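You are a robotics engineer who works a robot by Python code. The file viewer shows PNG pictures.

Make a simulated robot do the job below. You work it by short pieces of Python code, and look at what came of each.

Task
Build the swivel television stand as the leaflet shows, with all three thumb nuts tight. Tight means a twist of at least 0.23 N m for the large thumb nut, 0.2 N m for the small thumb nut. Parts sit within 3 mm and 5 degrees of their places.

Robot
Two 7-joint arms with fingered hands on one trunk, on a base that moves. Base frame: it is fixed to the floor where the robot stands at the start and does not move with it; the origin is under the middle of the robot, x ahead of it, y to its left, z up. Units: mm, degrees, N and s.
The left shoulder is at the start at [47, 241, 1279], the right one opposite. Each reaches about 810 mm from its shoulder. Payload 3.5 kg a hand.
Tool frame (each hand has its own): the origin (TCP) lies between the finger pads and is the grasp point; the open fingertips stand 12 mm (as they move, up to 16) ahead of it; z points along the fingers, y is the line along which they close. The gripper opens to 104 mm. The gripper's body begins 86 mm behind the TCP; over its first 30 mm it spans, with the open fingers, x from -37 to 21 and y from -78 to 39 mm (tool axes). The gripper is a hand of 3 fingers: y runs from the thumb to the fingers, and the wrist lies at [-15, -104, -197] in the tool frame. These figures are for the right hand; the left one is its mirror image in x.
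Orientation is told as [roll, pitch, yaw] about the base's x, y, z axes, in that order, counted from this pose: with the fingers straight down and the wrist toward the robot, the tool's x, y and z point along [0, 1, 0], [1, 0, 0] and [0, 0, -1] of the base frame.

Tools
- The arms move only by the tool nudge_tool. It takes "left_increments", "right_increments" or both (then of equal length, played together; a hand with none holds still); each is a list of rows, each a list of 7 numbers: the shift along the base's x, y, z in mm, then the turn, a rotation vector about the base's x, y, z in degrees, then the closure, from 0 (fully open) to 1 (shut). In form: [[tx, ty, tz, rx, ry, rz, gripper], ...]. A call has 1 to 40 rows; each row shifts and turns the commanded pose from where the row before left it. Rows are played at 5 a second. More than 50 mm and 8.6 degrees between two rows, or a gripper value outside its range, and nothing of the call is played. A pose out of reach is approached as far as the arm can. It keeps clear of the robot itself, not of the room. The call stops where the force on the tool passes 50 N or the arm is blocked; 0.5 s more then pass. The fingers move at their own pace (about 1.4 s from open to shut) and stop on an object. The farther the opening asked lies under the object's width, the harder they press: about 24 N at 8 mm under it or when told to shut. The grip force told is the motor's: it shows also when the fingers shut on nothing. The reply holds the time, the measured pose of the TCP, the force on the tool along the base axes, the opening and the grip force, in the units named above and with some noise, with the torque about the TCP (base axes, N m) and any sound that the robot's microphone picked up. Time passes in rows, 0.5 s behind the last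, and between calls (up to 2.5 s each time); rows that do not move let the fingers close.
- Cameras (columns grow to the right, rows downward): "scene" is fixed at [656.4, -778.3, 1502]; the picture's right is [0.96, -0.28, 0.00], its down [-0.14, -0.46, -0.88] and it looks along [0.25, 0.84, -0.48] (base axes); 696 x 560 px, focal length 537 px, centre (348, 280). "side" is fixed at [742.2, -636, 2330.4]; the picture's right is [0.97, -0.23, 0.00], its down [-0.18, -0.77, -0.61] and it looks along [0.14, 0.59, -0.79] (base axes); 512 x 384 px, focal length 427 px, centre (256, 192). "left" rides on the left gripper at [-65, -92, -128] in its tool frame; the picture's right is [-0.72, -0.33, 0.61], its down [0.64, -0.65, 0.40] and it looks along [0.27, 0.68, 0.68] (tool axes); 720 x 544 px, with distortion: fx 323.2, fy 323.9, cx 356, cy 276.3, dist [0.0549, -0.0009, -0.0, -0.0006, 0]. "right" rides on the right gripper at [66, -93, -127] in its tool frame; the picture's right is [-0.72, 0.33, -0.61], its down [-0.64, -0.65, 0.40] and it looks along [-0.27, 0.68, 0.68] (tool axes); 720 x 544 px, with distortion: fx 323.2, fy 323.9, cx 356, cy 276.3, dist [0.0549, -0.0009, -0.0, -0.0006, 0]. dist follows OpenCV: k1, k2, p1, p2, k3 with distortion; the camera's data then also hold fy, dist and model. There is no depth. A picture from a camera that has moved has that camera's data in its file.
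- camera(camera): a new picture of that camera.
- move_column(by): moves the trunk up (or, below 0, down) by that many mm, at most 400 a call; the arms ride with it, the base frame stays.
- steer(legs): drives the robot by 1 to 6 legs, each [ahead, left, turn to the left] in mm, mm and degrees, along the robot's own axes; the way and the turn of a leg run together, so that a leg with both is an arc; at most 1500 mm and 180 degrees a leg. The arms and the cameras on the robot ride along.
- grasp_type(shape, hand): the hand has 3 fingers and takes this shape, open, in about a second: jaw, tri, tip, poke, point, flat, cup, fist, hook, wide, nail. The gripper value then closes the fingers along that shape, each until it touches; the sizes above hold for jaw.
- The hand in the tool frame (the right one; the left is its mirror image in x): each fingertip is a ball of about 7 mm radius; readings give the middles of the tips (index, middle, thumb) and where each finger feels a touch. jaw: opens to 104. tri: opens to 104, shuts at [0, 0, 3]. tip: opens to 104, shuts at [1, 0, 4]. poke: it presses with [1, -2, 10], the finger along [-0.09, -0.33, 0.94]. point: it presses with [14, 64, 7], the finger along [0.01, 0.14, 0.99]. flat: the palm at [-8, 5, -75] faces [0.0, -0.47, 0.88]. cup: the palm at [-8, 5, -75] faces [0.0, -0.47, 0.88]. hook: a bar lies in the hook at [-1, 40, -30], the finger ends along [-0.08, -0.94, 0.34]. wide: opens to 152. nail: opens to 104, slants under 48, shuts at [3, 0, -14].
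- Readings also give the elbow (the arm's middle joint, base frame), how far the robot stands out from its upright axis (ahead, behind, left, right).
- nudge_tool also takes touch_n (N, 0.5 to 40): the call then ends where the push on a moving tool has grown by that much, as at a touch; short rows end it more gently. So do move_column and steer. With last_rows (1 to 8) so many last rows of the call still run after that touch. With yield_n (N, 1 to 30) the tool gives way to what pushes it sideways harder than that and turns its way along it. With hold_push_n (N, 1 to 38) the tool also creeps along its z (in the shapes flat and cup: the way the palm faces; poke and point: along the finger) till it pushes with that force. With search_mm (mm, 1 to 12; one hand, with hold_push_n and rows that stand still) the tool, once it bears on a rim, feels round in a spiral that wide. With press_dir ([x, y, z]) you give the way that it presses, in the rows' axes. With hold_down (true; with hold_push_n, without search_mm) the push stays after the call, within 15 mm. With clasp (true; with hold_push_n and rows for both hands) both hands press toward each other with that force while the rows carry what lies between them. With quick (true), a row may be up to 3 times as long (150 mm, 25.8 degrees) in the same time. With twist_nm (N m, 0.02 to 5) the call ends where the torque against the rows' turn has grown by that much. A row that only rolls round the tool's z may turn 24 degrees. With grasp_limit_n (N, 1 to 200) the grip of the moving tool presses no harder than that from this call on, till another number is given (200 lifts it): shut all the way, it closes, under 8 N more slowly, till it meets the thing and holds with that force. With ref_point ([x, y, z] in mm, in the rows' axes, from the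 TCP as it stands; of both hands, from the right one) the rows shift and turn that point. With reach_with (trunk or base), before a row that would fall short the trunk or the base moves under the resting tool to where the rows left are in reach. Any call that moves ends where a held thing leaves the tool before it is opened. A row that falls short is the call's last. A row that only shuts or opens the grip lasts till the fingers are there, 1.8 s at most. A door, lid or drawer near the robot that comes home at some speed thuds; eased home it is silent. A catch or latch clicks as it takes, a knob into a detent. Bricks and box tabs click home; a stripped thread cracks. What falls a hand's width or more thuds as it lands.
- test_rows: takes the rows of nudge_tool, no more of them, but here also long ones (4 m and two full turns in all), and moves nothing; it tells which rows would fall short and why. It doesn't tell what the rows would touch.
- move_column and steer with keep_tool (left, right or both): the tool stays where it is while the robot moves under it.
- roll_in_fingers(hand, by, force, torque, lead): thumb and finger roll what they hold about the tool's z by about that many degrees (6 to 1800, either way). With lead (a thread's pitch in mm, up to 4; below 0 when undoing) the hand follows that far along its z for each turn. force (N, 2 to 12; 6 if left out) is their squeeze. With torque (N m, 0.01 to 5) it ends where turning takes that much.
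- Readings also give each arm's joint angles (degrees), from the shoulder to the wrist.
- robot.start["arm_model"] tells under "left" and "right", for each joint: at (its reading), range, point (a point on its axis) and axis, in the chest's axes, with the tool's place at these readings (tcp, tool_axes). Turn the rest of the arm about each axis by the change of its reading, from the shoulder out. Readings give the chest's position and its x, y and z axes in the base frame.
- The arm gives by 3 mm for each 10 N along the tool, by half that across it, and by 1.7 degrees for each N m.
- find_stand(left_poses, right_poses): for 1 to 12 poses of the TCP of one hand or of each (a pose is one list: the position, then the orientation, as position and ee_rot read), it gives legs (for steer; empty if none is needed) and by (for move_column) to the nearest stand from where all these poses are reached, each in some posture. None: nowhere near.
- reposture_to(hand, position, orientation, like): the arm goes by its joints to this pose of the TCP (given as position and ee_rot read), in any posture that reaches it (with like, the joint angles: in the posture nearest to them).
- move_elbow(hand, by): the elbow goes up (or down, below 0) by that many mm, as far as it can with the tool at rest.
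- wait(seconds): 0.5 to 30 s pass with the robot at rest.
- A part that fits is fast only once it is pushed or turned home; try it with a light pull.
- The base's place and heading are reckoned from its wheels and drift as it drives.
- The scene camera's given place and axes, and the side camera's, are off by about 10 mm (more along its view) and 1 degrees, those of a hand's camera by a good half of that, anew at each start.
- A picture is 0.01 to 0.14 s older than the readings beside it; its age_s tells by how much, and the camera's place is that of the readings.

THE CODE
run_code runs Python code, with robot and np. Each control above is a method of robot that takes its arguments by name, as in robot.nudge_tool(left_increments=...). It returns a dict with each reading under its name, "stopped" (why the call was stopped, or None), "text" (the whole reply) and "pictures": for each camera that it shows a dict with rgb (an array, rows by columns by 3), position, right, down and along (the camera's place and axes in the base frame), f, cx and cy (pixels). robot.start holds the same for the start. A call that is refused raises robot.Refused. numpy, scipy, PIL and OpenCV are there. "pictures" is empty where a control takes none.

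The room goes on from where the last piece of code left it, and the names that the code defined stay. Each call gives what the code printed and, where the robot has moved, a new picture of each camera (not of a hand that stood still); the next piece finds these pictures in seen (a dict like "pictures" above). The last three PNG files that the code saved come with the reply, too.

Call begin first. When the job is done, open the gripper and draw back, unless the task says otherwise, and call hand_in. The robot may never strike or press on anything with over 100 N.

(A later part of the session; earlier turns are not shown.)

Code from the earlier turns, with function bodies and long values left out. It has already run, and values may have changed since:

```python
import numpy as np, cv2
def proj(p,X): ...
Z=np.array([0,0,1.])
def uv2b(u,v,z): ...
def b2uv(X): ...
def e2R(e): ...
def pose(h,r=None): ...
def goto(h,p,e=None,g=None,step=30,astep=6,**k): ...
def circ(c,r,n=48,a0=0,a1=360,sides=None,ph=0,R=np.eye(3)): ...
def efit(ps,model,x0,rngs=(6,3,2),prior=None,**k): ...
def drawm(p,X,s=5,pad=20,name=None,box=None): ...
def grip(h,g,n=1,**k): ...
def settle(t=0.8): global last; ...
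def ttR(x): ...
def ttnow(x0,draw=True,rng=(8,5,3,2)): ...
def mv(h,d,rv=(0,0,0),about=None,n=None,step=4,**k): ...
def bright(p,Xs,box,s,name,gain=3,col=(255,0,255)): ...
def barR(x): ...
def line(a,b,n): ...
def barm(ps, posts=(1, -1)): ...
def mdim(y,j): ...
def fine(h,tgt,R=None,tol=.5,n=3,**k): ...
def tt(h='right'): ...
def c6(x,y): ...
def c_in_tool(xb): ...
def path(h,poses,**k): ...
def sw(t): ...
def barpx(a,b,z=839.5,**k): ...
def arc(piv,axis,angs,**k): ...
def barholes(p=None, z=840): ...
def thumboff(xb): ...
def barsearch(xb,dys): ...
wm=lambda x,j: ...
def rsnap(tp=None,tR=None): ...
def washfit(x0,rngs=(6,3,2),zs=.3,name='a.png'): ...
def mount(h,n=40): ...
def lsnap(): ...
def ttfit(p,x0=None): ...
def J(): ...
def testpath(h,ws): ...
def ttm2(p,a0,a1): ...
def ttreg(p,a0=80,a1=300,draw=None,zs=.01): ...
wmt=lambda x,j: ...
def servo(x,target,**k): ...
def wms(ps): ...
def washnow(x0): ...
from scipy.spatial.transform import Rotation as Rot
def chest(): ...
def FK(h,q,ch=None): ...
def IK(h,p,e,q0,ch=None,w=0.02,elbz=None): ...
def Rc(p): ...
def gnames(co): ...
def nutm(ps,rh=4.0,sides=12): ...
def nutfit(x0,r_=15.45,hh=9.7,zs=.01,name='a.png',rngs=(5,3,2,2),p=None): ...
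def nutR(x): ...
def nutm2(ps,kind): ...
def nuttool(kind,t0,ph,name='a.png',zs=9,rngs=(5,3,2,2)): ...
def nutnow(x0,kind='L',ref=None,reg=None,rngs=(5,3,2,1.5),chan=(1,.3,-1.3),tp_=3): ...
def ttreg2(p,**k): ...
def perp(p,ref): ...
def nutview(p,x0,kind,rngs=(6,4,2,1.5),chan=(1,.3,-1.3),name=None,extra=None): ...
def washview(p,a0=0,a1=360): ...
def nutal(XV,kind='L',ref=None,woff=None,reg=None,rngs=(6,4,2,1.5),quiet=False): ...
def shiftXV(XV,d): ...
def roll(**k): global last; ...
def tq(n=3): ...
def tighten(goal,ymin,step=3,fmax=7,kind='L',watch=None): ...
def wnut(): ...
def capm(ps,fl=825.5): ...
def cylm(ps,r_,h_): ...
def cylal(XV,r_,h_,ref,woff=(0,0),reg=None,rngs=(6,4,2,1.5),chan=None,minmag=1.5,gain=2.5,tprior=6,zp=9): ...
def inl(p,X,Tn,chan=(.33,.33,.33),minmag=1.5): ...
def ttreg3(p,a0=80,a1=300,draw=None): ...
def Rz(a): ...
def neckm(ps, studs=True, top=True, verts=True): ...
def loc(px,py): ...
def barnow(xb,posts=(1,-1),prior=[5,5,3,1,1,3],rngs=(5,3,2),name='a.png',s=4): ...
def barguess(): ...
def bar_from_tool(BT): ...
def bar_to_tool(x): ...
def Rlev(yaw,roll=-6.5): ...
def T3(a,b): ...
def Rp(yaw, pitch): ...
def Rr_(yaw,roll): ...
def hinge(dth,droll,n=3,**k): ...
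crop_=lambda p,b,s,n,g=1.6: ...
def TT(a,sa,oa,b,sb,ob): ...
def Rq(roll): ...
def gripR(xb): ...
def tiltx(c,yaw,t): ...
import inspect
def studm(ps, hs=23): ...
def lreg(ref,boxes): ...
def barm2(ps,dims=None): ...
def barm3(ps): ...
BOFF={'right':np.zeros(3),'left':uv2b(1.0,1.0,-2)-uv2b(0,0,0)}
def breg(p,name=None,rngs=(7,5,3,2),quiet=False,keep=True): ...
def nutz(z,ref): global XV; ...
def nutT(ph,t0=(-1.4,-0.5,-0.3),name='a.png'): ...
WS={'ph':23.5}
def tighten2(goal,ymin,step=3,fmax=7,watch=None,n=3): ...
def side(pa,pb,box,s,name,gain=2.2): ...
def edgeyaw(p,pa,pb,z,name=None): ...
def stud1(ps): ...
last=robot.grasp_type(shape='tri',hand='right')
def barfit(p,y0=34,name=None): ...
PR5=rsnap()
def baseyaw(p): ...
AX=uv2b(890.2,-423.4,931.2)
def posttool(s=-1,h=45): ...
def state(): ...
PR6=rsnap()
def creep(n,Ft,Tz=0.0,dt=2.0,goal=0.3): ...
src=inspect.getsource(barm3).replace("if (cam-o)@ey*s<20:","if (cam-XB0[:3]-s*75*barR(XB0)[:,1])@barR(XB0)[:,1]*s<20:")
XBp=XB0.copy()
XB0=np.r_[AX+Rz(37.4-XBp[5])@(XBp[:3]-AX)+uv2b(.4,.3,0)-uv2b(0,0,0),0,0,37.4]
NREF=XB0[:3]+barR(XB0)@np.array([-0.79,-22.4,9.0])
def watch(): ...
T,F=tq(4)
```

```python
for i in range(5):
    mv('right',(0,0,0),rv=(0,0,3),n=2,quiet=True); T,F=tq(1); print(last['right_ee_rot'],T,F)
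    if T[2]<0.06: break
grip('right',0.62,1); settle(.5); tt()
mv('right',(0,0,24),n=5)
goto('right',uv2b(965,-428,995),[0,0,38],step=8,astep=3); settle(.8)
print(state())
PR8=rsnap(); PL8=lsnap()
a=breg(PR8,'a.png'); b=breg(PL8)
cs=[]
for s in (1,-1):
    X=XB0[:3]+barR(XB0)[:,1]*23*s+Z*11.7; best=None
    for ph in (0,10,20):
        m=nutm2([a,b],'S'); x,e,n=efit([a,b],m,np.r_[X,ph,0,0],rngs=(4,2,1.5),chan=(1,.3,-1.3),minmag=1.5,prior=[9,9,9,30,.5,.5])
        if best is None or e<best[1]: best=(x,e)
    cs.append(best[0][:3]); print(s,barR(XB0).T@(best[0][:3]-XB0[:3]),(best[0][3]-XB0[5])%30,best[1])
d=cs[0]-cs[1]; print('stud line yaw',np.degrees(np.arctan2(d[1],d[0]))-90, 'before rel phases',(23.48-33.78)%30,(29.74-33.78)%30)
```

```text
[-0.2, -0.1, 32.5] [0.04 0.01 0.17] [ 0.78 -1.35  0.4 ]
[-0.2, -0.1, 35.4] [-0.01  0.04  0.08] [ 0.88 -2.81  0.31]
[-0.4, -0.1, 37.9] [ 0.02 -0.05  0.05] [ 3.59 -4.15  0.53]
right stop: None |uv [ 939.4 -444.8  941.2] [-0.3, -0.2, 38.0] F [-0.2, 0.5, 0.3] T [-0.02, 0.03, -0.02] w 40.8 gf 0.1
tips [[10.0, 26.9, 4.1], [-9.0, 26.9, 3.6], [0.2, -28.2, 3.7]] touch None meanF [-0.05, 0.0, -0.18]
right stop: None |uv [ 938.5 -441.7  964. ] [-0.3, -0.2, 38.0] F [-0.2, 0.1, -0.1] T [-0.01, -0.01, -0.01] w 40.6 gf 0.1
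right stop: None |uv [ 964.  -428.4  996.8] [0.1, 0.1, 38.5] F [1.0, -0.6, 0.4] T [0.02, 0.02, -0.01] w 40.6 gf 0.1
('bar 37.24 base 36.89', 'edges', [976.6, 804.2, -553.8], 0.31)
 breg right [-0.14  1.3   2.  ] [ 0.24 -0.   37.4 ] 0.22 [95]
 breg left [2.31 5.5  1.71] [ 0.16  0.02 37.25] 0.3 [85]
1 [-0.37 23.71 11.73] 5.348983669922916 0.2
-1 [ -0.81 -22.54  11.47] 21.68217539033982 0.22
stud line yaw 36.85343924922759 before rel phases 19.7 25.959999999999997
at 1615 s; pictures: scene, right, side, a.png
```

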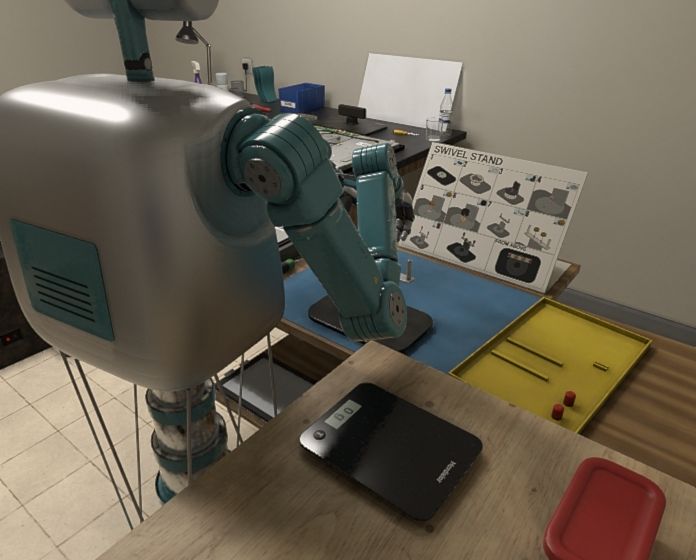

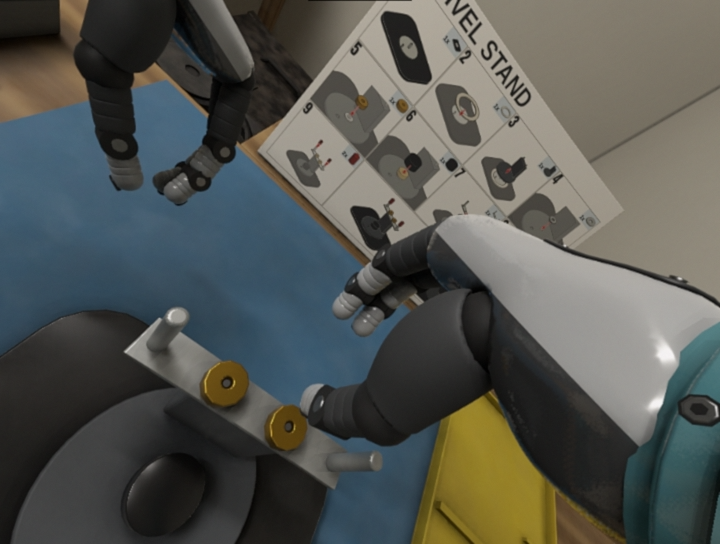

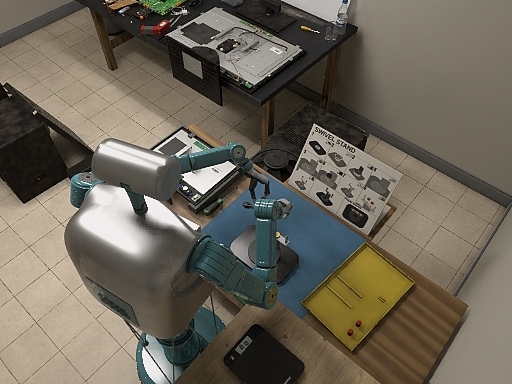

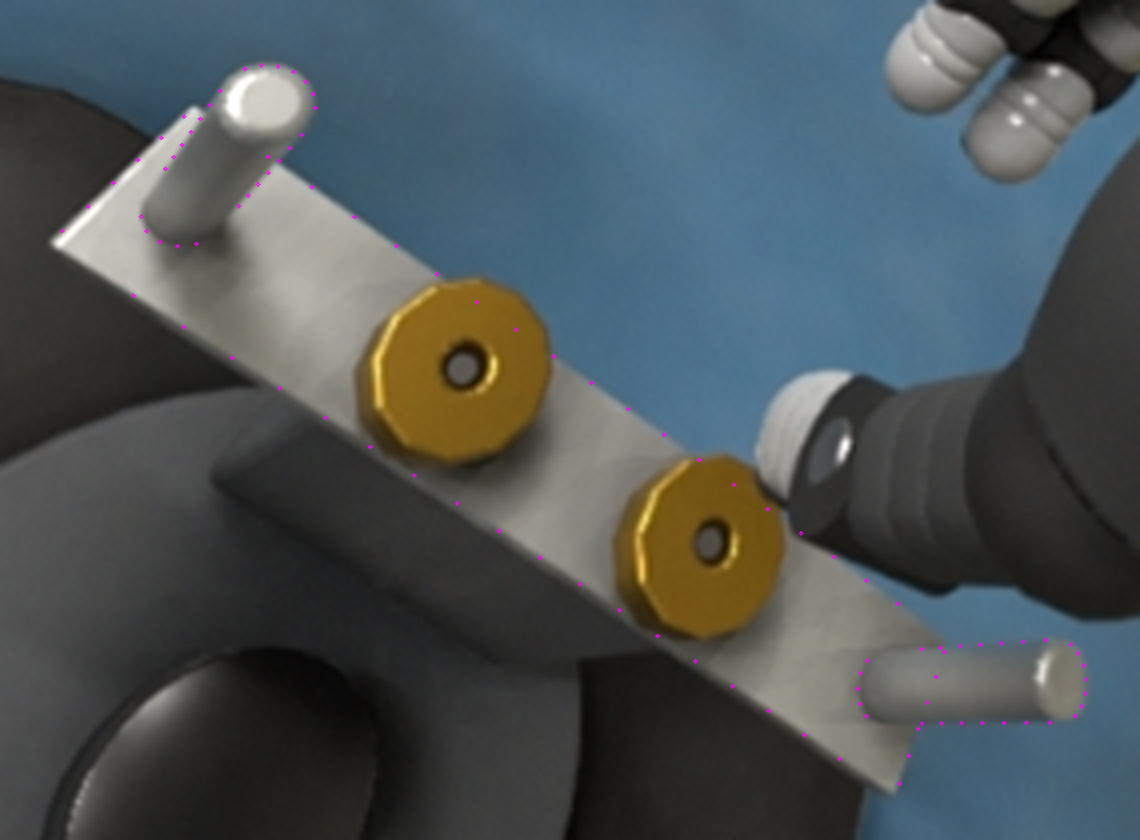

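```python
def phases(p,y0):
    x0=np.r_[AX+Rz(y0-XB0[5])@(XB0[:3]-AX)+BOFF['right'],0,0,y0]
    xb_,e,n=efit([p],barm3([p]),x0,rngs=(7,5,3,2),prior=[3,3,3,.3,.3,2]); out=[]
    for s,c in ((1,(-.4,23.7,11.7)),(-1,(-.8,-22.5,11.6))):
        X=xb_[:3]+barR(xb_)@np.array(c); rs=[]
        for ph in range(0,30,5):
            x,ax,e,n=nutview(p,np.r_[X,ph,0,0],'S',rngs=(3,2,1.5)); rs.append((e,round((x[3]-xb_[5])%30,1)))
        out.append(sorted(rs)[:4])
    return round(xb_[5],2),out
for p,y in ((PR5,33.8),(PR6,33.9),(PR8,37.4)): print(phases(p,y))
```

```text
(np.float64(33.79), [[(0.09, np.float64(25.8)), (0.09, np.float64(28.9)), (0.1, np.float64(29.3)), (0.11, np.float64(28.2))], [(0.09, np.float64(24.0)), (0.1, np.float64(25.1)), (0.11, np.float64(22.5)), (0.13, np.float64(19.2))]])
(np.float64(33.96), [[(0.13, np.float64(0.6)), (0.13, np.float64(29.6)), (0.14, np.float64(23.3)), (0.14, np.float64(26.6))], [(0.11, np.float64(23.8)), (0.11, np.float64(25.0)), (0.11, np.float64(25.7)), (0.12, np.float64(27.6))]])
(np.float64(37.41), [[(0.11, np.float64(1.0)), (0.11, np.float64(29.4)), (0.12, np.float64(27.2)), (0.12, np.float64(28.9))], [(0.11, np.float64(24.2)), (0.12, np.float64(22.5)), (0.13, np.float64(18.6)), (0.13, np.float64(18.7))]])
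at 1615 s; pictures: none, as the robot has not moved
```

```python
r1=uv2b(897.5,-863.1,848); r2=uv2b(851.9,-859,848)
testpath('right',[(uv2b(1020,-460,1003),[0,0,30]),(uv2b(1020,-650,980),[0,0,15]),(uv2b(920,-850,900),[0,0,5]),(uv2b(898,-863,845),[0,0,5]),(uv2b(852,-859,845),[0,0,5])])
goto('right',uv2b(1020,-460,1003),[0,0,30],step=20)
goto('right',uv2b(1020,-650,980),[0,0,15],step=30)
goto('right',uv2b(935,-850,905),[0,0,5],step=25); settle(.8); J(); PCa=rsnap()
goto('right',uv2b(885,-880,895),[0,0,5],step=15); settle(.8); J(); PCb=rsnap()
for p,nm in ((PCa,'a.png'),(PCb,'b.png')):
    c=proj(p,np.array([r1,r2])); print(c)
    bright(p,[r1,r2],(int(c[:,0].min()-60),int(c[:,1].min()-40),int(c[:,0].max()+40),int(min(544,c[:,1].max()+40))),5,nm,gain=1.6)
```

```text
every row is in reach
right stop: None |uv [1020.8 -461.2 1001.3] [0.0, 0.5, 30.0] F [-0.2, -0.5, -0.2] T [0.0, 0.01, -0.01] w 40.6 gf 0.0
right stop: None |uv [1020.1 -651.   981.3] [0.0, -0.7, 14.8] F [0.1, 0.2, 0.0] T [0.0, -0.02, 0.0] w 40.6 gf 0.2
right stop: None |uv [ 935.7 -848.7  905.3] [0.0, 0.1, 5.3] F [0.0, -0.2, 0.3] T [0.01, 0.02, 0.0] w 40.6 gf 0.1
elbow [ 595. -686. 1042.] [-5.9, 33.8, 43.5, 94.1, 28.5, -71.3, 7.5]
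right stop: None |uv [ 884.6 -880.   896.2] [0.1, 0.3, 4.7] F [-0.2, 0.0, -0.7] T [0.03, 0.03, 0.0] w 40.6 gf 0.0
elbow [ 558. -686. 1042.] [-13.6, 32.0, 51.9, 94.0, 34.3, -68.4, 1.2]
[[307.18 436.1 ]
 [301.77 530.85]]
[[272.45 346.99]
 [263.5  427.74]]
at 1623 s; pictures: scene, right, side, a.png, b.png
```

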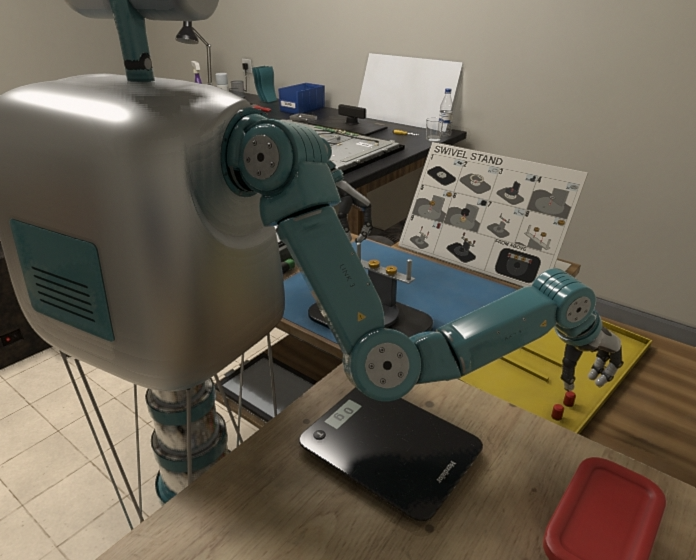

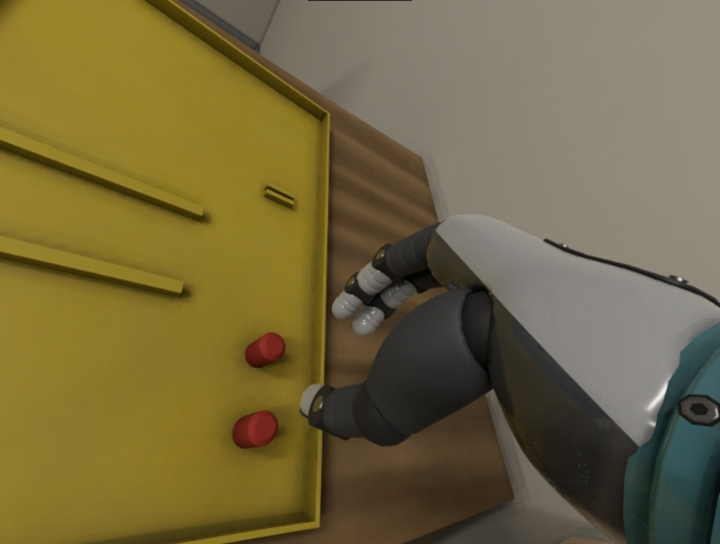

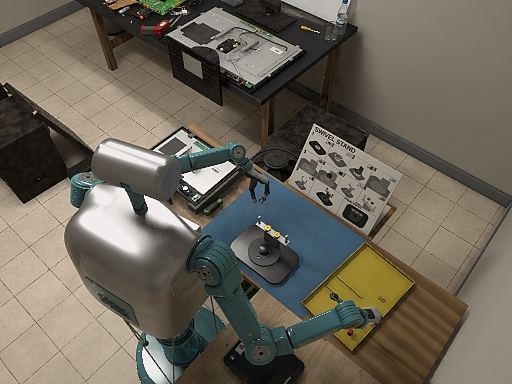

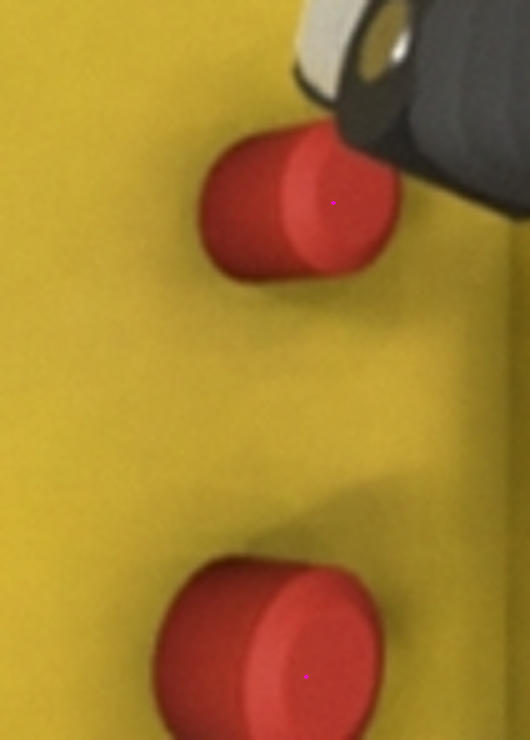

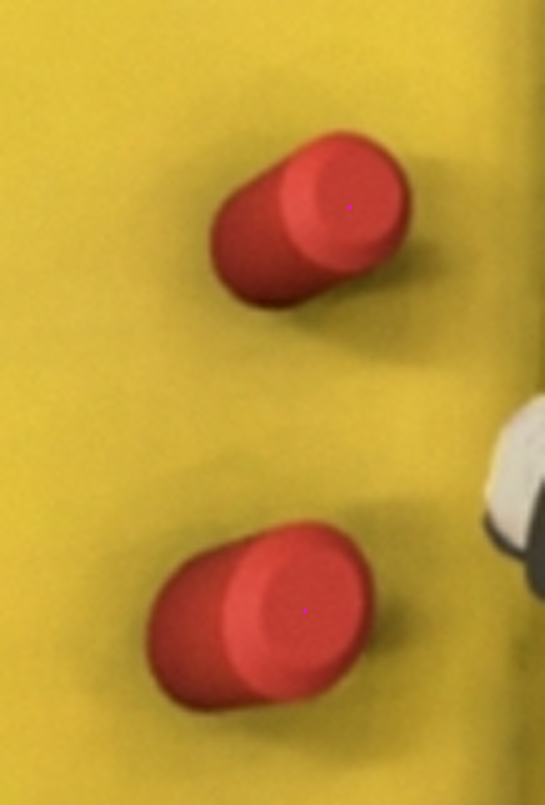

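```python
def rcm(ps,dims=None):
    # x: shoulder centre, lean x, lean y, [r,h]
    def m(x,j):
        r_,h_=dims if dims else x[5:7]
        R_=Rot.from_euler('xy',x[3:5],degrees=True).as_matrix(); c=x[:3]; ez=R_[:,2]; cam=ps[j]['position']
        v=R_.T@(c-cam); a=np.degrees(np.arctan2(v[1],v[0])); w=np.cross(ez,cam-c); w/=np.linalg.norm(w)
        out=[circ(c,r_,12,a-80,a+80,R=R_),circ(c-ez*h_,r_,12,a+100,a+260,R=R_)]
        for s in (1,-1): out.append(line(c+s*w*r_,c+s*w*r_-ez*h_,8))
        return np.concatenate([a for a,b in out]),np.concatenate([b for a,b in out])
    return m
RED=(1,-1.6,0.3)
RC={}
for nm,X in (('r1',r1),('r2',r2)):
    x,e,n=efit([PCa,PCb],rcm([PCa,PCb]),np.r_[X-Z*1,0,0,8.5,21],rngs=(5,3,2),prior=[9,9,9,.1,.1,3,4],chan=RED,minmag=1.5); print(nm,b2uv(x[:3]),x[3:],e,n); RC[nm]=x
q=dict(PCb); q['rgb']=np.clip(PCb['rgb']*1.6,0,255).astype(np.uint8)
drawm(q,np.r_[rcm([PCb])(RC['r1'],0)[0],rcm([PCb])(RC['r2'],0)[0]],s=7,name='a.png')
```

```text
r1 [ 898.27 -862.57  848.21] [ 0.   -0.    8.79 21.59] 0.16 [40, 40]
r2 [ 852.33 -859.2   846.22] [ 0.    0.    9.01 20.19] 0.18 [26, 40]
at 1623 s; pictures: a.png
```

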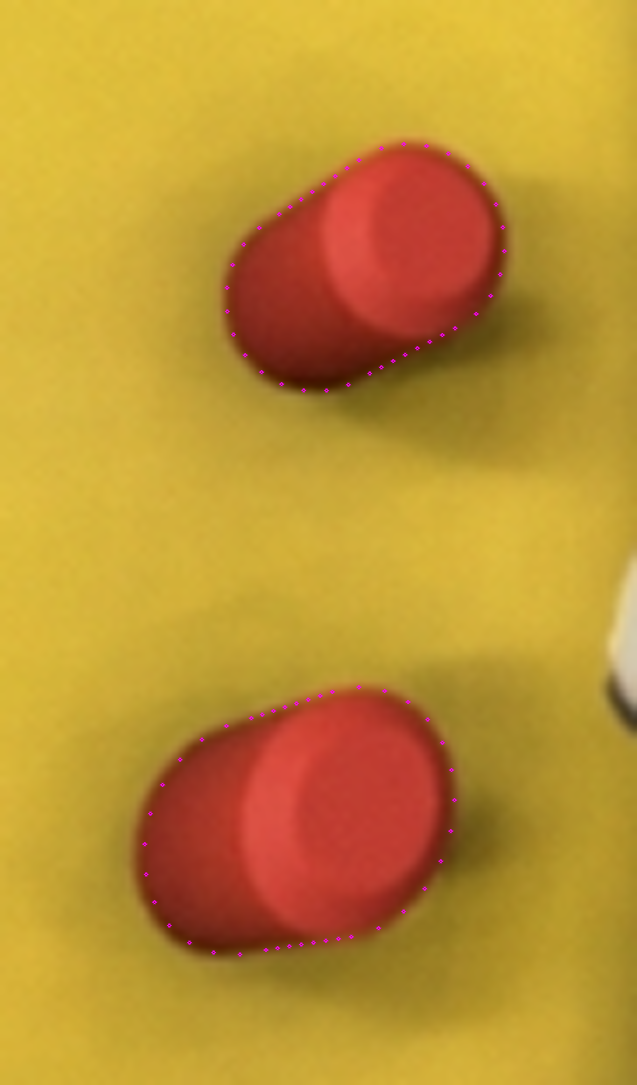

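```python
RD=(9.0,21.0)
def capfit(X,zs=.01,name='a.png',lean=.1,l0=(0,0),rngs=(6,4,2,1.5)):
    p=rsnap(); tp,tR=pose('right')
    x,e,n=efit([p],rcm([p],RD),np.r_[X,l0],rngs=rngs,prior=[9,9,zs,lean,lean],chan=RED,minmag=1.5)
    ax=Rot.from_euler('xy',x[3:5],degrees=True).as_matrix()[:,2]
    print('cap',b2uv(x[:3]),'tool',tR.T@(x[:3]-tp),'up in tool',np.degrees(tR.T@ax)[:2],e,n)
    q=dict(p); q['rgb']=np.clip(p['rgb']*1.6,0,255).astype(np.uint8); drawm(q,rcm([p],RD)(x,0)[0],s=6,pad=35,name=name); return x
X=RC['r1'][:3].copy(); X[2]=847.5
Rg=e2R([0,0,0])
goto('right',np.r_[X[:2],0]+Rg[:,0]*1.3+Z*872,Rg,g=0.68,step=10); settle(.8); J(); tt()
xc=capfit(X)
```

```text
right stop: None |uv [ 898.9 -862.6  872.6] [0.2, -0.2, 0.2] F [1.3, -0.1, 0.3] T [0.0, -0.01, 0.04] w 31.6 gf 0.0
elbow [ 570. -670. 1030.] [-10.0, 28.7, 47.4, 94.0, 25.9, -66.7, 7.9]
tips [[8.6, 22.8, 4.1], [-8.7, 22.5, 4.4], [-0.1, -24.4, 3.2]] touch None meanF [-0.18, -0.25, -0.21]
cap [ 897.87 -863.9   847.5 ] tool [-1.74 -0.32 24.79] up in tool [0.2 0.2] 0.15 [40]
at 1625 s; pictures: scene, right, side, a.png
```

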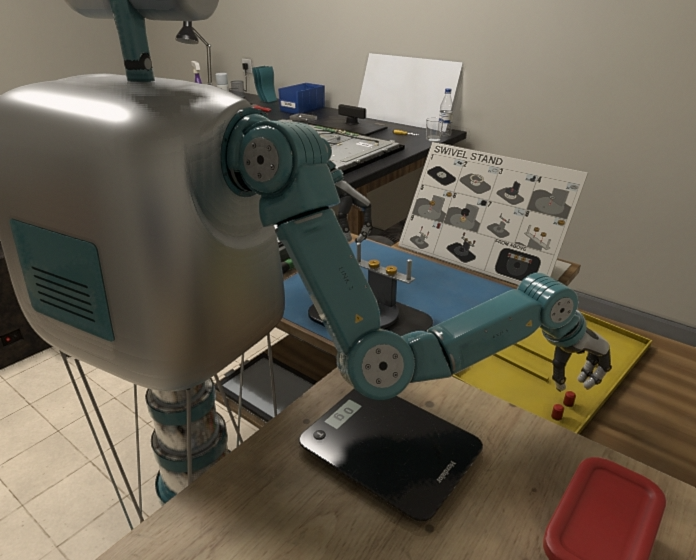

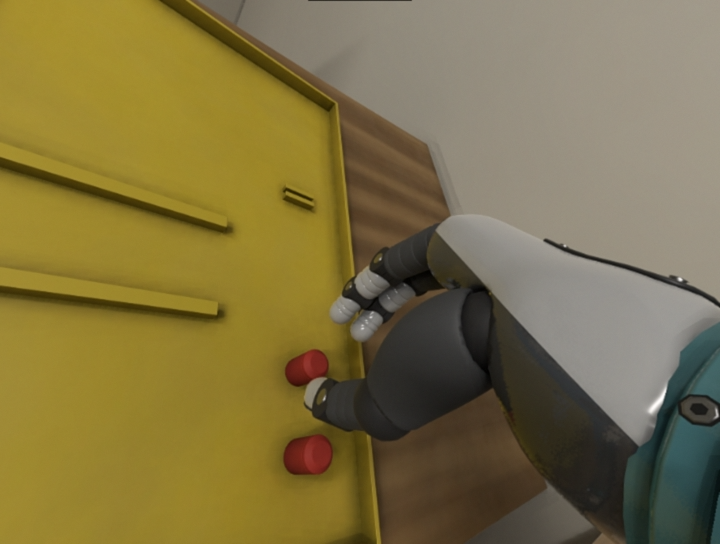

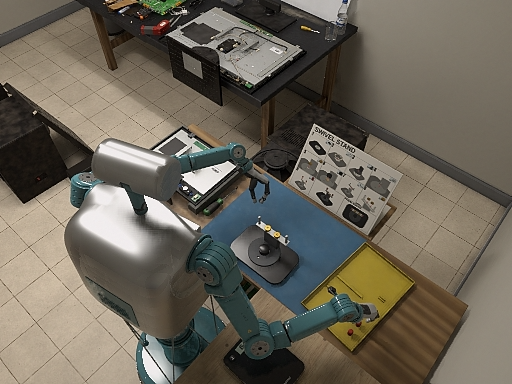

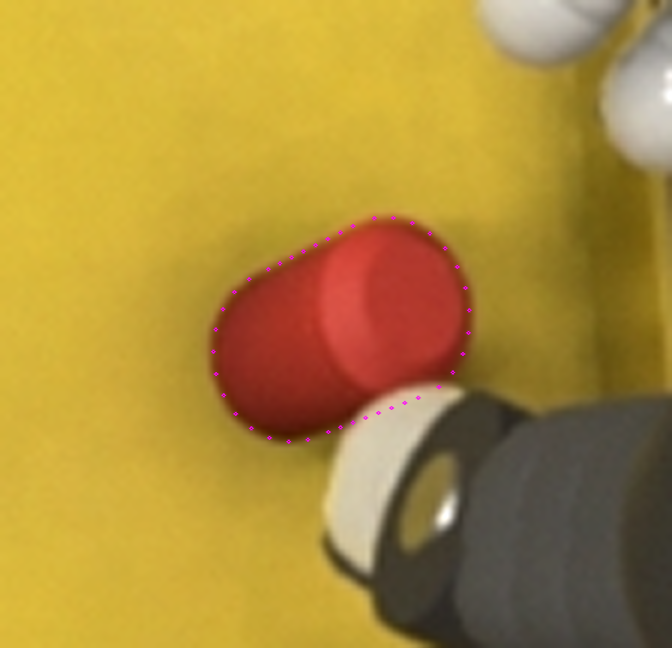

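```python
tp,tR=pose('right'); mv('right',-tR[:,0]*0.4-tR[:,1]*0.2+np.array([0,0,-31.]),n=12,touch_n=2.5); settle(.8); tt(); J()
xc=capfit(xc[:3])
```

```text
right stop: None |uv [ 900.2 -861.7  841.2] [0.2, -0.2, 0.2] F [-0.3, -1.0, -0.6] T [0.03, -0.01, 0.0] w 31.6 gf 0.1
tips [[8.6, 22.8, 4.1], [-8.7, 22.5, 4.4], [-0.1, -24.4, 3.2]] touch None meanF [-0.11, 0.04, 0.1]
elbow [ 571. -662. 1022.] [-9.3, 27.2, 45.7, 89.3, 24.9, -61.3, 6.6]
cap [ 898.95 -863.71  847.5 ] tool [-2.24  0.25 -6.31] up in tool [0.2 0.2] 0.13 [40]
at 1629 s; pictures: scene, right, side, a.png
```

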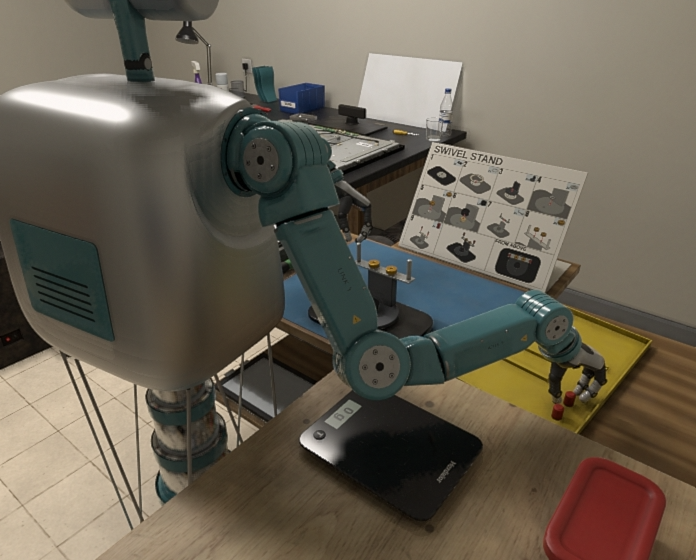

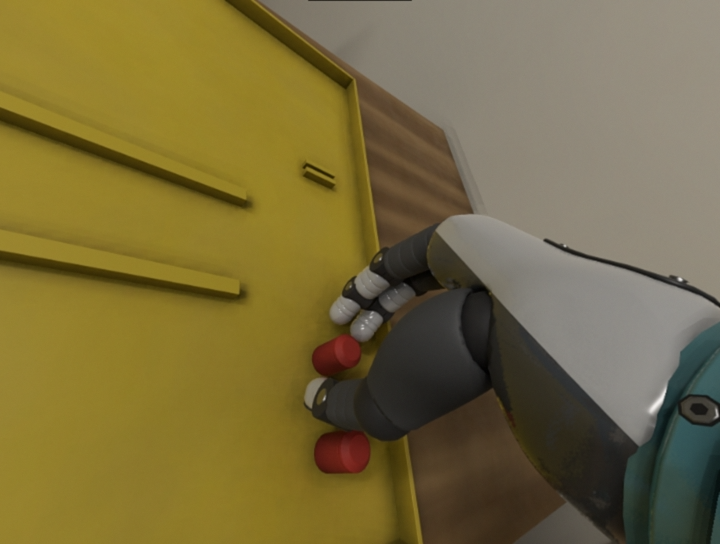

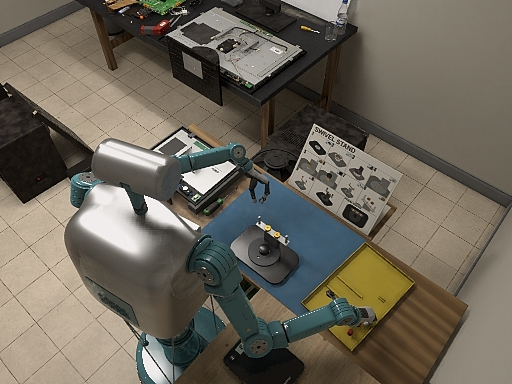

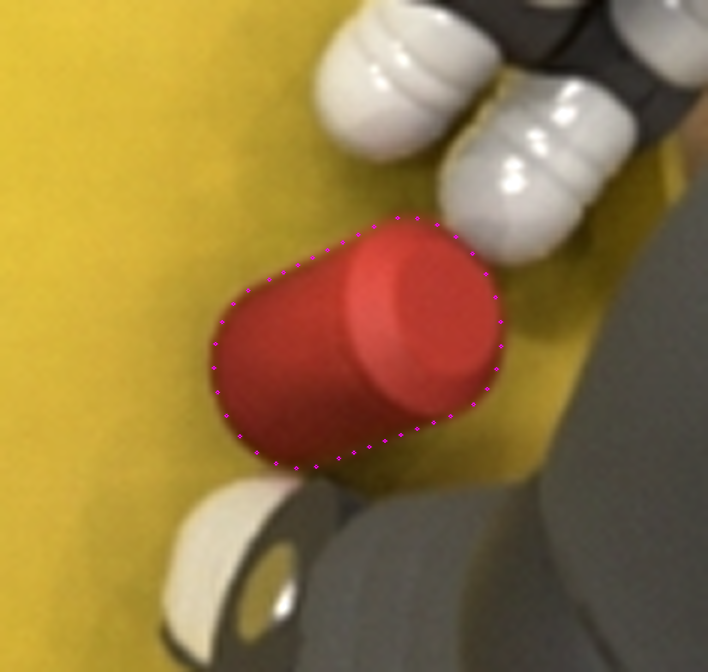

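```python
tp,tR=pose('right'); mv('right',-tR[:,0]*1.0+tR[:,1]*0.2); settle(.5)
xc=capfit(xc[:3])
grip('right',1.0,1,grasp_limit_n=5); grip('right',1.0,3,grasp_limit_n=5); tt()
mv('right',(0,0,10),n=4); settle(.6); tt()
xc=capfit(xc[:3]+Z*10,zs=1,lean=5)
```

```text
right stop: None |uv [ 898.9 -862.2  842.5] [0.2, -0.2, 0.2] F [0.6, 0.6, 0.0] T [0.0, 0.0, 0.0] w 31.6 gf 0.1
cap [ 898.26 -863.71  847.5 ] tool [-1.56  0.3  -4.9 ] up in tool [0.2 0.2] 0.16 [40]
right stop: None |uv [ 899.  -862.2  842.8] [0.2, -0.2, 0.2] F [0.6, -0.3, 0.5] T [0.01, -0.02, 0.0] w 8.5 gf 2.9
right stop: None |uv [ 898.9 -862.1  842.6] [0.2, -0.2, 0.2] F [-0.9, -0.4, 0.3] T [0.0, 0.0, 0.01] w 8.9 gf 4.3
tips [[9.1, 10.5, 4.0], [-9.0, 10.7, 3.7], [-0.4, -13.6, 3.1]] touch [[4.9, 7.7, 3.9], [-4.7, 7.4, 3.4], [0.1, -7.0, 2.9]] meanF [-0.01, 0.03, -0.2]
right stop: None |uv [ 900.2 -863.3  850.5] [0.2, -0.2, 0.2] F [-0.4, 1.0, 0.4] T [0.04, 0.01, 0.01] w 8.4 gf 3.8
tips [[9.0, 10.1, 4.0], [-9.0, 10.7, 3.7], [0.0, -15.3, 3.1]] touch [[4.8, 6.2, 4.4], [-5.5, 6.8, 4.0], [0.3, -9.3, 2.6]] meanF [-0.47, 0.33, -0.06]
cap [ 898.7  -864.45  857.57] tool [-1.69 -0.6  -7.08] up in tool [-0.76  1.58] 0.1 [28]
at 1634 s; pictures: scene, right, side, a.png
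```

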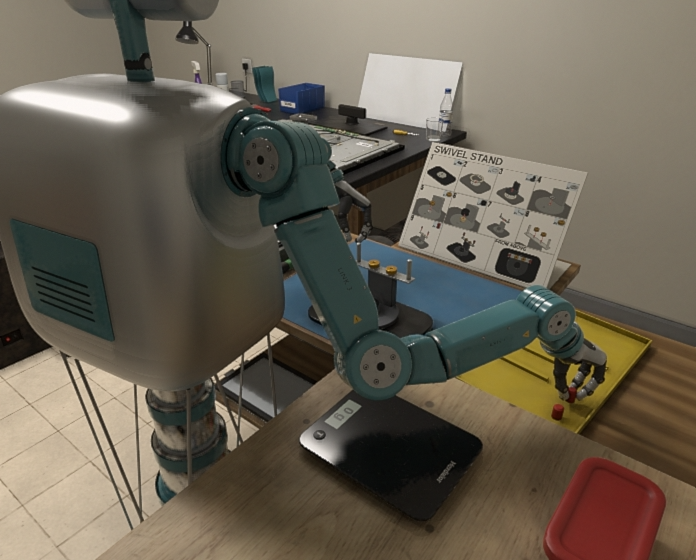

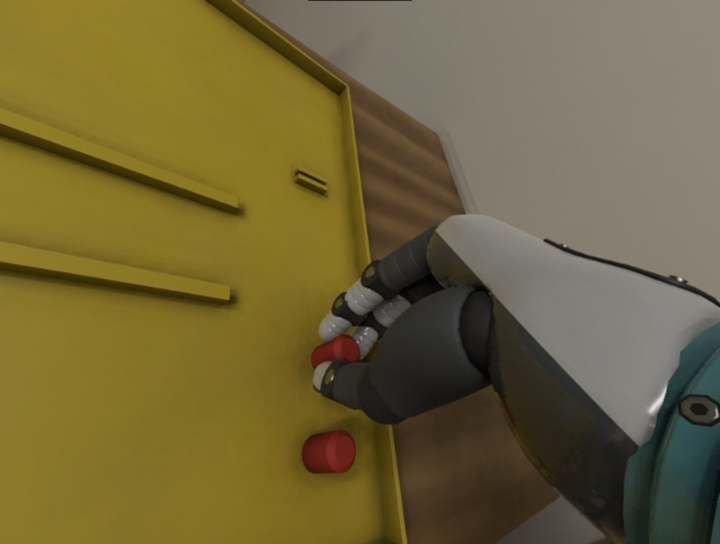

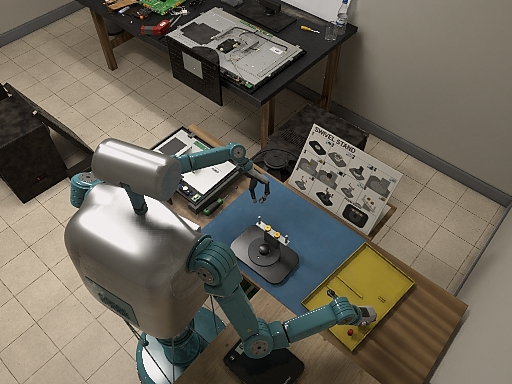

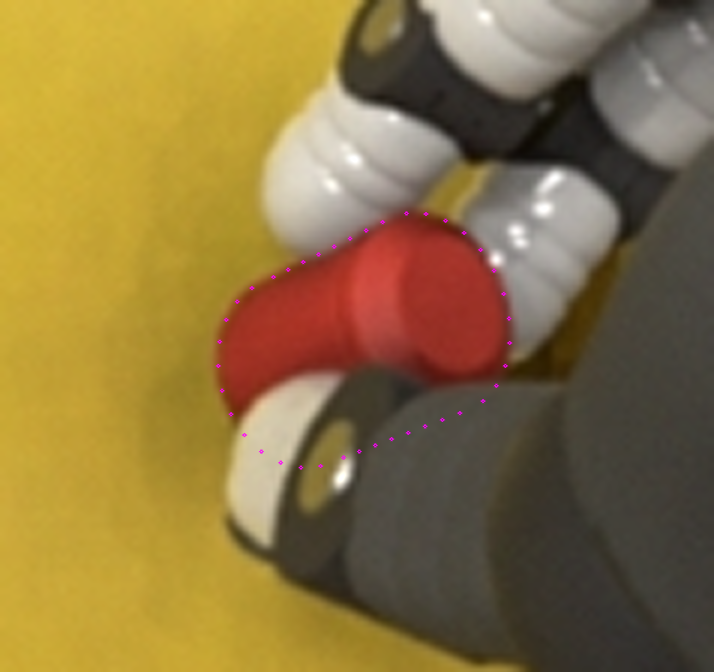

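```python
tp,tR=pose('right'); CT_=np.array([-1.6,-0.4,-6.3])
XB0=np.r_[XB0[:3]+uv2b(0,1,0)-uv2b(0,0,0),0,0,37.3]; BOFF['right']=uv2b(0,0,1.5)-uv2b(0,0,0); BOFF['left']=uv2b(2.3,4.5,1.7)-uv2b(0,0,0)
POSTR=XB0[:3]-barR(XB0)[:,1]*66+Z*45; POSTL=XB0[:3]+barR(XB0)[:,1]*66+Z*45; print(b2uv(POSTR),b2uv(POSTL))
Rg=e2R([0,0,40]); P=POSTR+Rg[:,0]*1.6+Rg[:,1]*.4
testpath('right',[(uv2b(905,-850,890),[0,0,3]),(uv2b(1000,-640,910),[0,0,20]),(uv2b(990,-540,1005),[0,0,36]),(np.r_[P[:2],1005],Rg),(np.r_[P[:2],965],Rg)])
goto('right',uv2b(905,-850,890),[0,0,3],step=12)
goto('right',uv2b(1000,-640,910),[0,0,20],step=22)
goto('right',uv2b(990,-540,1006),[0,0,36],step=18); tt(); J()
goto('right',np.r_[P[:2],1005],Rg,step=10); settle(.8); tt(); J()
def capal(ref,z,rngs=(7,4,2,1.5),lean=4):
    ps=[breg(rsnap()),breg(lsnap())]; N=[];b=[];axs=[];out=[]
    for j,p in enumerate(ps):
        m=rcm([p],RD); x,e,n=efit([p],m,np.r_[ref+Z*z,0,0],rngs=rngs,chan=RED,minmag=1.5,prior=[9,9,1.5,lean,lean]); nn=perp(p,ref)
        ax=Rot.from_euler('xy',x[3:5],degrees=True).as_matrix()[:,2]
        q2=dict(p); q2['rgb']=np.clip(p['rgb']*1.5,0,255).astype(np.uint8); drawm(q2,np.r_[m(x,0)[0],circ(ref,5,12)[0]],s=6,pad=25,name='ab'[j]+'.png')
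        N.append(nn[:2]); b.append([(x[:3]-ax*h-ref)@nn for h in (0,RD[1])]); axs.append(ax); out.append(x)
        print(' ',p['cam'],b2uv(x[:3]-ref),'lean',np.degrees(b2uv(ax))[:2],'perp top/bot',np.round(b[-1],2),e,n)
    d=np.linalg.solve(np.array(N),np.array(b)); top=np.r_[d[:,0],0]; bot=np.r_[d[:,1],0]; zs=[]
    for p,x in zip(ps,out):
        v=x[:3]-p['position']; t=((ref+top-p['position'])[:2]@v[:2])/(v[:2]@v[:2]); zs.append(p['position'][2]+t*v[2]-ref[2])
    print('TOP',b2uv(top)[:2],'BOTTOM',b2uv(bot)[:2],'shoulder z',np.round(zs,1))
    return top,bot,np.mean(zs)
top,bot,zc=capal(POSTR,pose('right')[0][2]+6.3-1.5-POSTR[2])
```

```text
[ 938.28 -488.22  976.2 ] [ 935.29 -356.26  976.2 ]
every row is in reach
right stop: None |uv [ 903.6 -849.2  891.3] [-0.3, 0.3, 3.0] F [0.6, -0.1, -0.6] T [0.0, 0.01, 0.01] w 8.6 gf 3.5
right stop: None |uv [1000.8 -640.5  907.8] [-0.2, -0.4, 19.6] F [0.3, -0.1, -0.3] T [0.0, -0.01, -0.03] w 8.6 gf 4.0
right stop: None |uv [ 988.8 -540.3 1007.4] [0.1, 0.0, 36.5] F [0.6, 0.3, -0.7] T [0.01, 0.04, 0.02] w 7.6 gf 3.7
tips [[8.6, 10.2, 3.9], [-9.0, 10.7, 3.7], [-2.0, -13.7, 3.1]] touch [[4.9, 5.7, 3.3], [-6.0, 7.5, 4.6], [0.0, -7.8, 2.5]] meanF None
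elbow [ 682. -615. 1020.] [15.0, 25.4, 9.6, 125.8, 21.5, -101.0, 14.6]
right stop: None |uv [ 939.4 -486.  1005.6] [0.2, 0.1, 39.7] F [0.1, -0.1, 0.4] T [0.04, -0.03, -0.02] w 7.6 gf 3.3
tips [[8.6, 10.2, 3.9], [-9.0, 10.7, 3.7], [-2.0, -13.7, 3.1]] touch [[5.2, 5.6, 4.0], [-6.2, 7.5, 4.6], [0.2, -8.2, 3.5]] meanF [-0.18, -0.28, -0.07]
elbow [ 663. -603. 1003.] [10.6, 21.8, 2.8, 137.3, 16.9, -105.9, 19.0]
 breg right [1.17 0.26 1.11] [ 0.55 -0.8  37.33] 0.13 [93]
 breg left [1.13 2.63 1.75] [ 0.24  0.18 37.4 ] 0.27 [88]
  right [ 2.49 -0.12 34.71] lean [ 4.13 -1.  ] perp top/bot [1.29 0.75] 0.14 [30]
  left [-0.4   0.04 34.13] lean [-2.21  3.82] perp top/bot [-0.4   0.62] 0.15 [18]
TOP [-0.15  1.66] BOTTOM [0.69 0.43] shoulder z [38.6 34.6]
at 1643 s; pictures: scene, right, side, a.png, b.png
```

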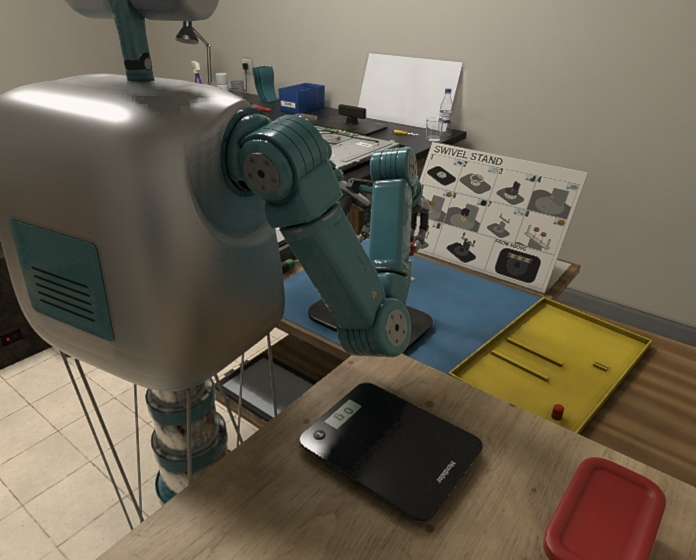

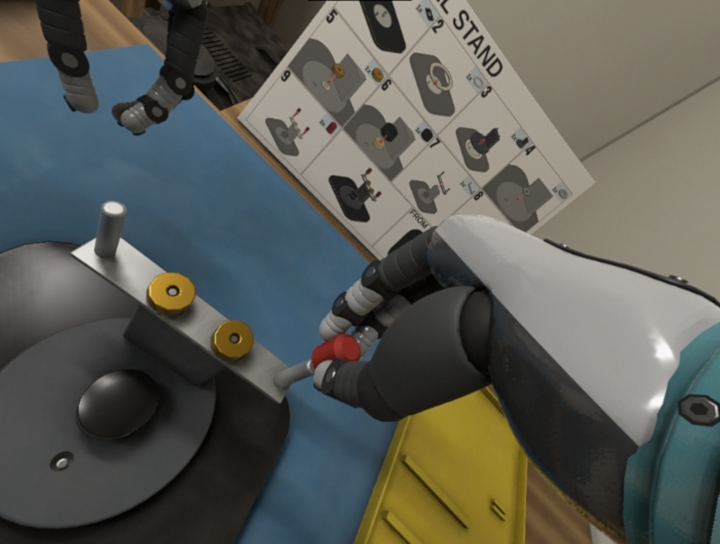

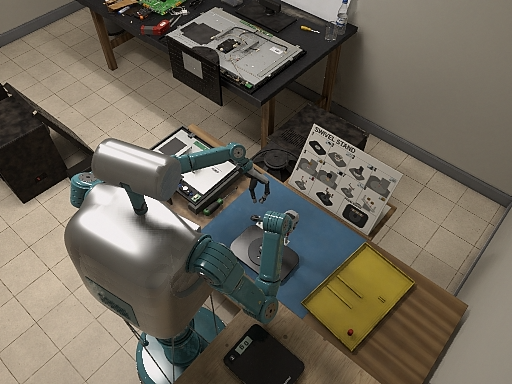

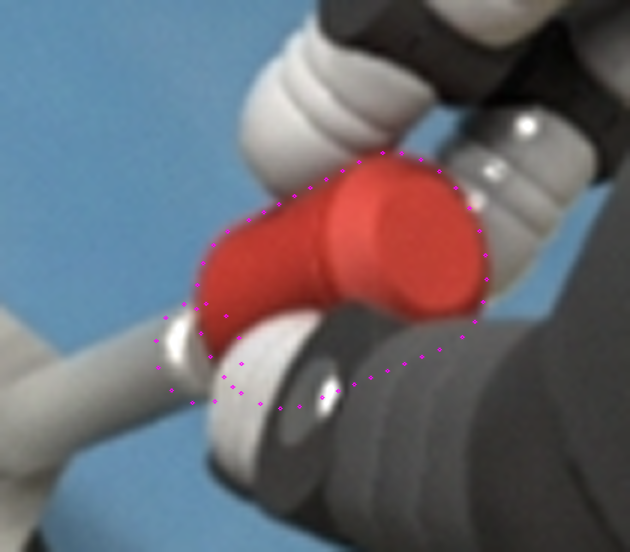

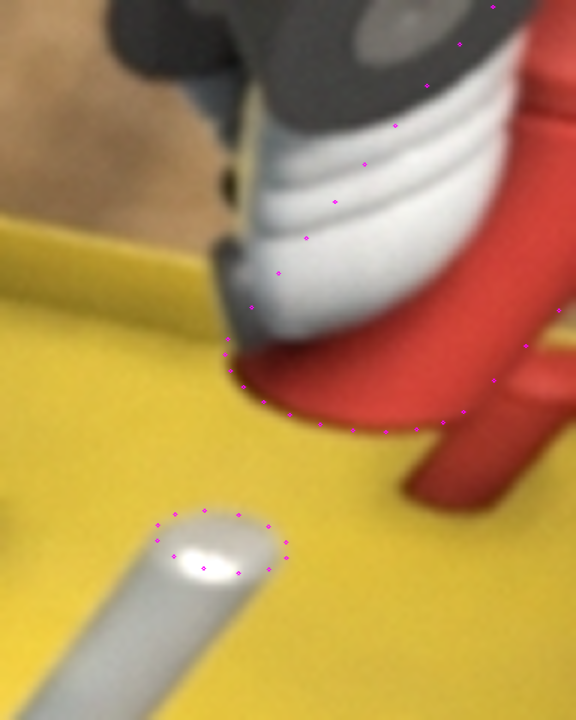

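```python
mv('right',uv2b(-.5,-.4,-10)-uv2b(0,0,0),n=4,touch_n=2); settle(.8)
def postoff(p,ref,top=-8,name=None):
    nn=perp(p,ref)
    def m(x,j):
        out=[]
        for s in (1,-1): out.append(line(ref+nn*(x[0]+s*x[2])+Z*top,ref+nn*(x[1]+s*x[2])-Z*38,12))
        return np.concatenate([a for a,b in out]),np.concatenate([b for a,b in out])
    x,e,n=efit([p],m,[0,0,5],rngs=(4,2,1.5),prior=[2,2,.2],minmag=1.5); return x,e,n,m(x,0)[0]
def capal(ref,z,rngs=(7,4,2,1.5),lean=3,ptop=(-14,-3)):
    ps=[breg(rsnap(),quiet=True),breg(lsnap(),quiet=True)]; N=[];b=[];axs=[];out=[]
    for j,p in enumerate(ps):
        m=rcm([p],RD); x,e,n=efit([p],m,np.r_[ref+Z*z,0,0],rngs=rngs,chan=RED,minmag=1.5,prior=[9,9,1.5,lean,lean]); nn=perp(p,ref)
        po,e2,n2,PX=postoff(p,ref,ptop[j])
        ax=Rot.from_euler('xy',x[3:5],degrees=True).as_matrix()[:,2]
        q2=dict(p); q2['rgb']=np.clip(p['rgb']*1.5,0,255).astype(np.uint8); drawm(q2,np.r_[m(x,0)[0],PX],s=6,pad=15,name='ab'[j]+'.png')
        N.append(nn[:2]); b.append([(x[:3]-ax*h-ref)@nn-po[0] for h in (0,RD[1])]); axs.append(ax); out.append(x)
        print(' ',p['cam'],b2uv(x[:3]-ref),'lean',np.degrees(b2uv(ax))[:2],'perp top/bot',np.round(b[-1],2),e,n,'post',po,e2)
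    d=np.linalg.solve(np.array(N),np.array(b)); top=np.r_[d[:,0],0]; bot=np.r_[d[:,1],0]; zs=[]
    for p,x in zip(ps,out):
        v=x[:3]-p['position']; t=((ref+top-p['position'])[:2]@v[:2])/(v[:2]@v[:2]); zs.append(p['position'][2]+t*v[2]-ref[2])
    print('TOP',b2uv(top)[:2],'BOTTOM',b2uv(bot)[:2],'shoulder z',np.round(zs,1))
    return top,bot,np.mean(zs)
top,bot,zc=capal(POSTR,25.5)
```

```text
right stop: None |uv [ 939.4 -487.5  995. ] [0.2, 0.3, 39.6] F [0.5, 0.2, -0.7] T [-0.01, 0.02, -0.02] w 7.6 gf 3.2
  right [-0.5   0.21 25.7 ] lean [1.04 0.33] perp top/bot [-0.1  -0.41] 0.07 [29] post [-0.   -0.08  5.  ] 0.04
  left [ 1.29  6.89 25.91] lean [ 3.57 14.01] perp top/bot [ 0.33 -0.18] 0.3 [27] post [-0.1   0.03  4.9 ] 0.03
TOP [ 0.29 -0.31] BOTTOM [-0.24 -0.33] shoulder z [24.5 23.4]
at 1645 s; pictures: scene, right, side, a.png, b.png
```

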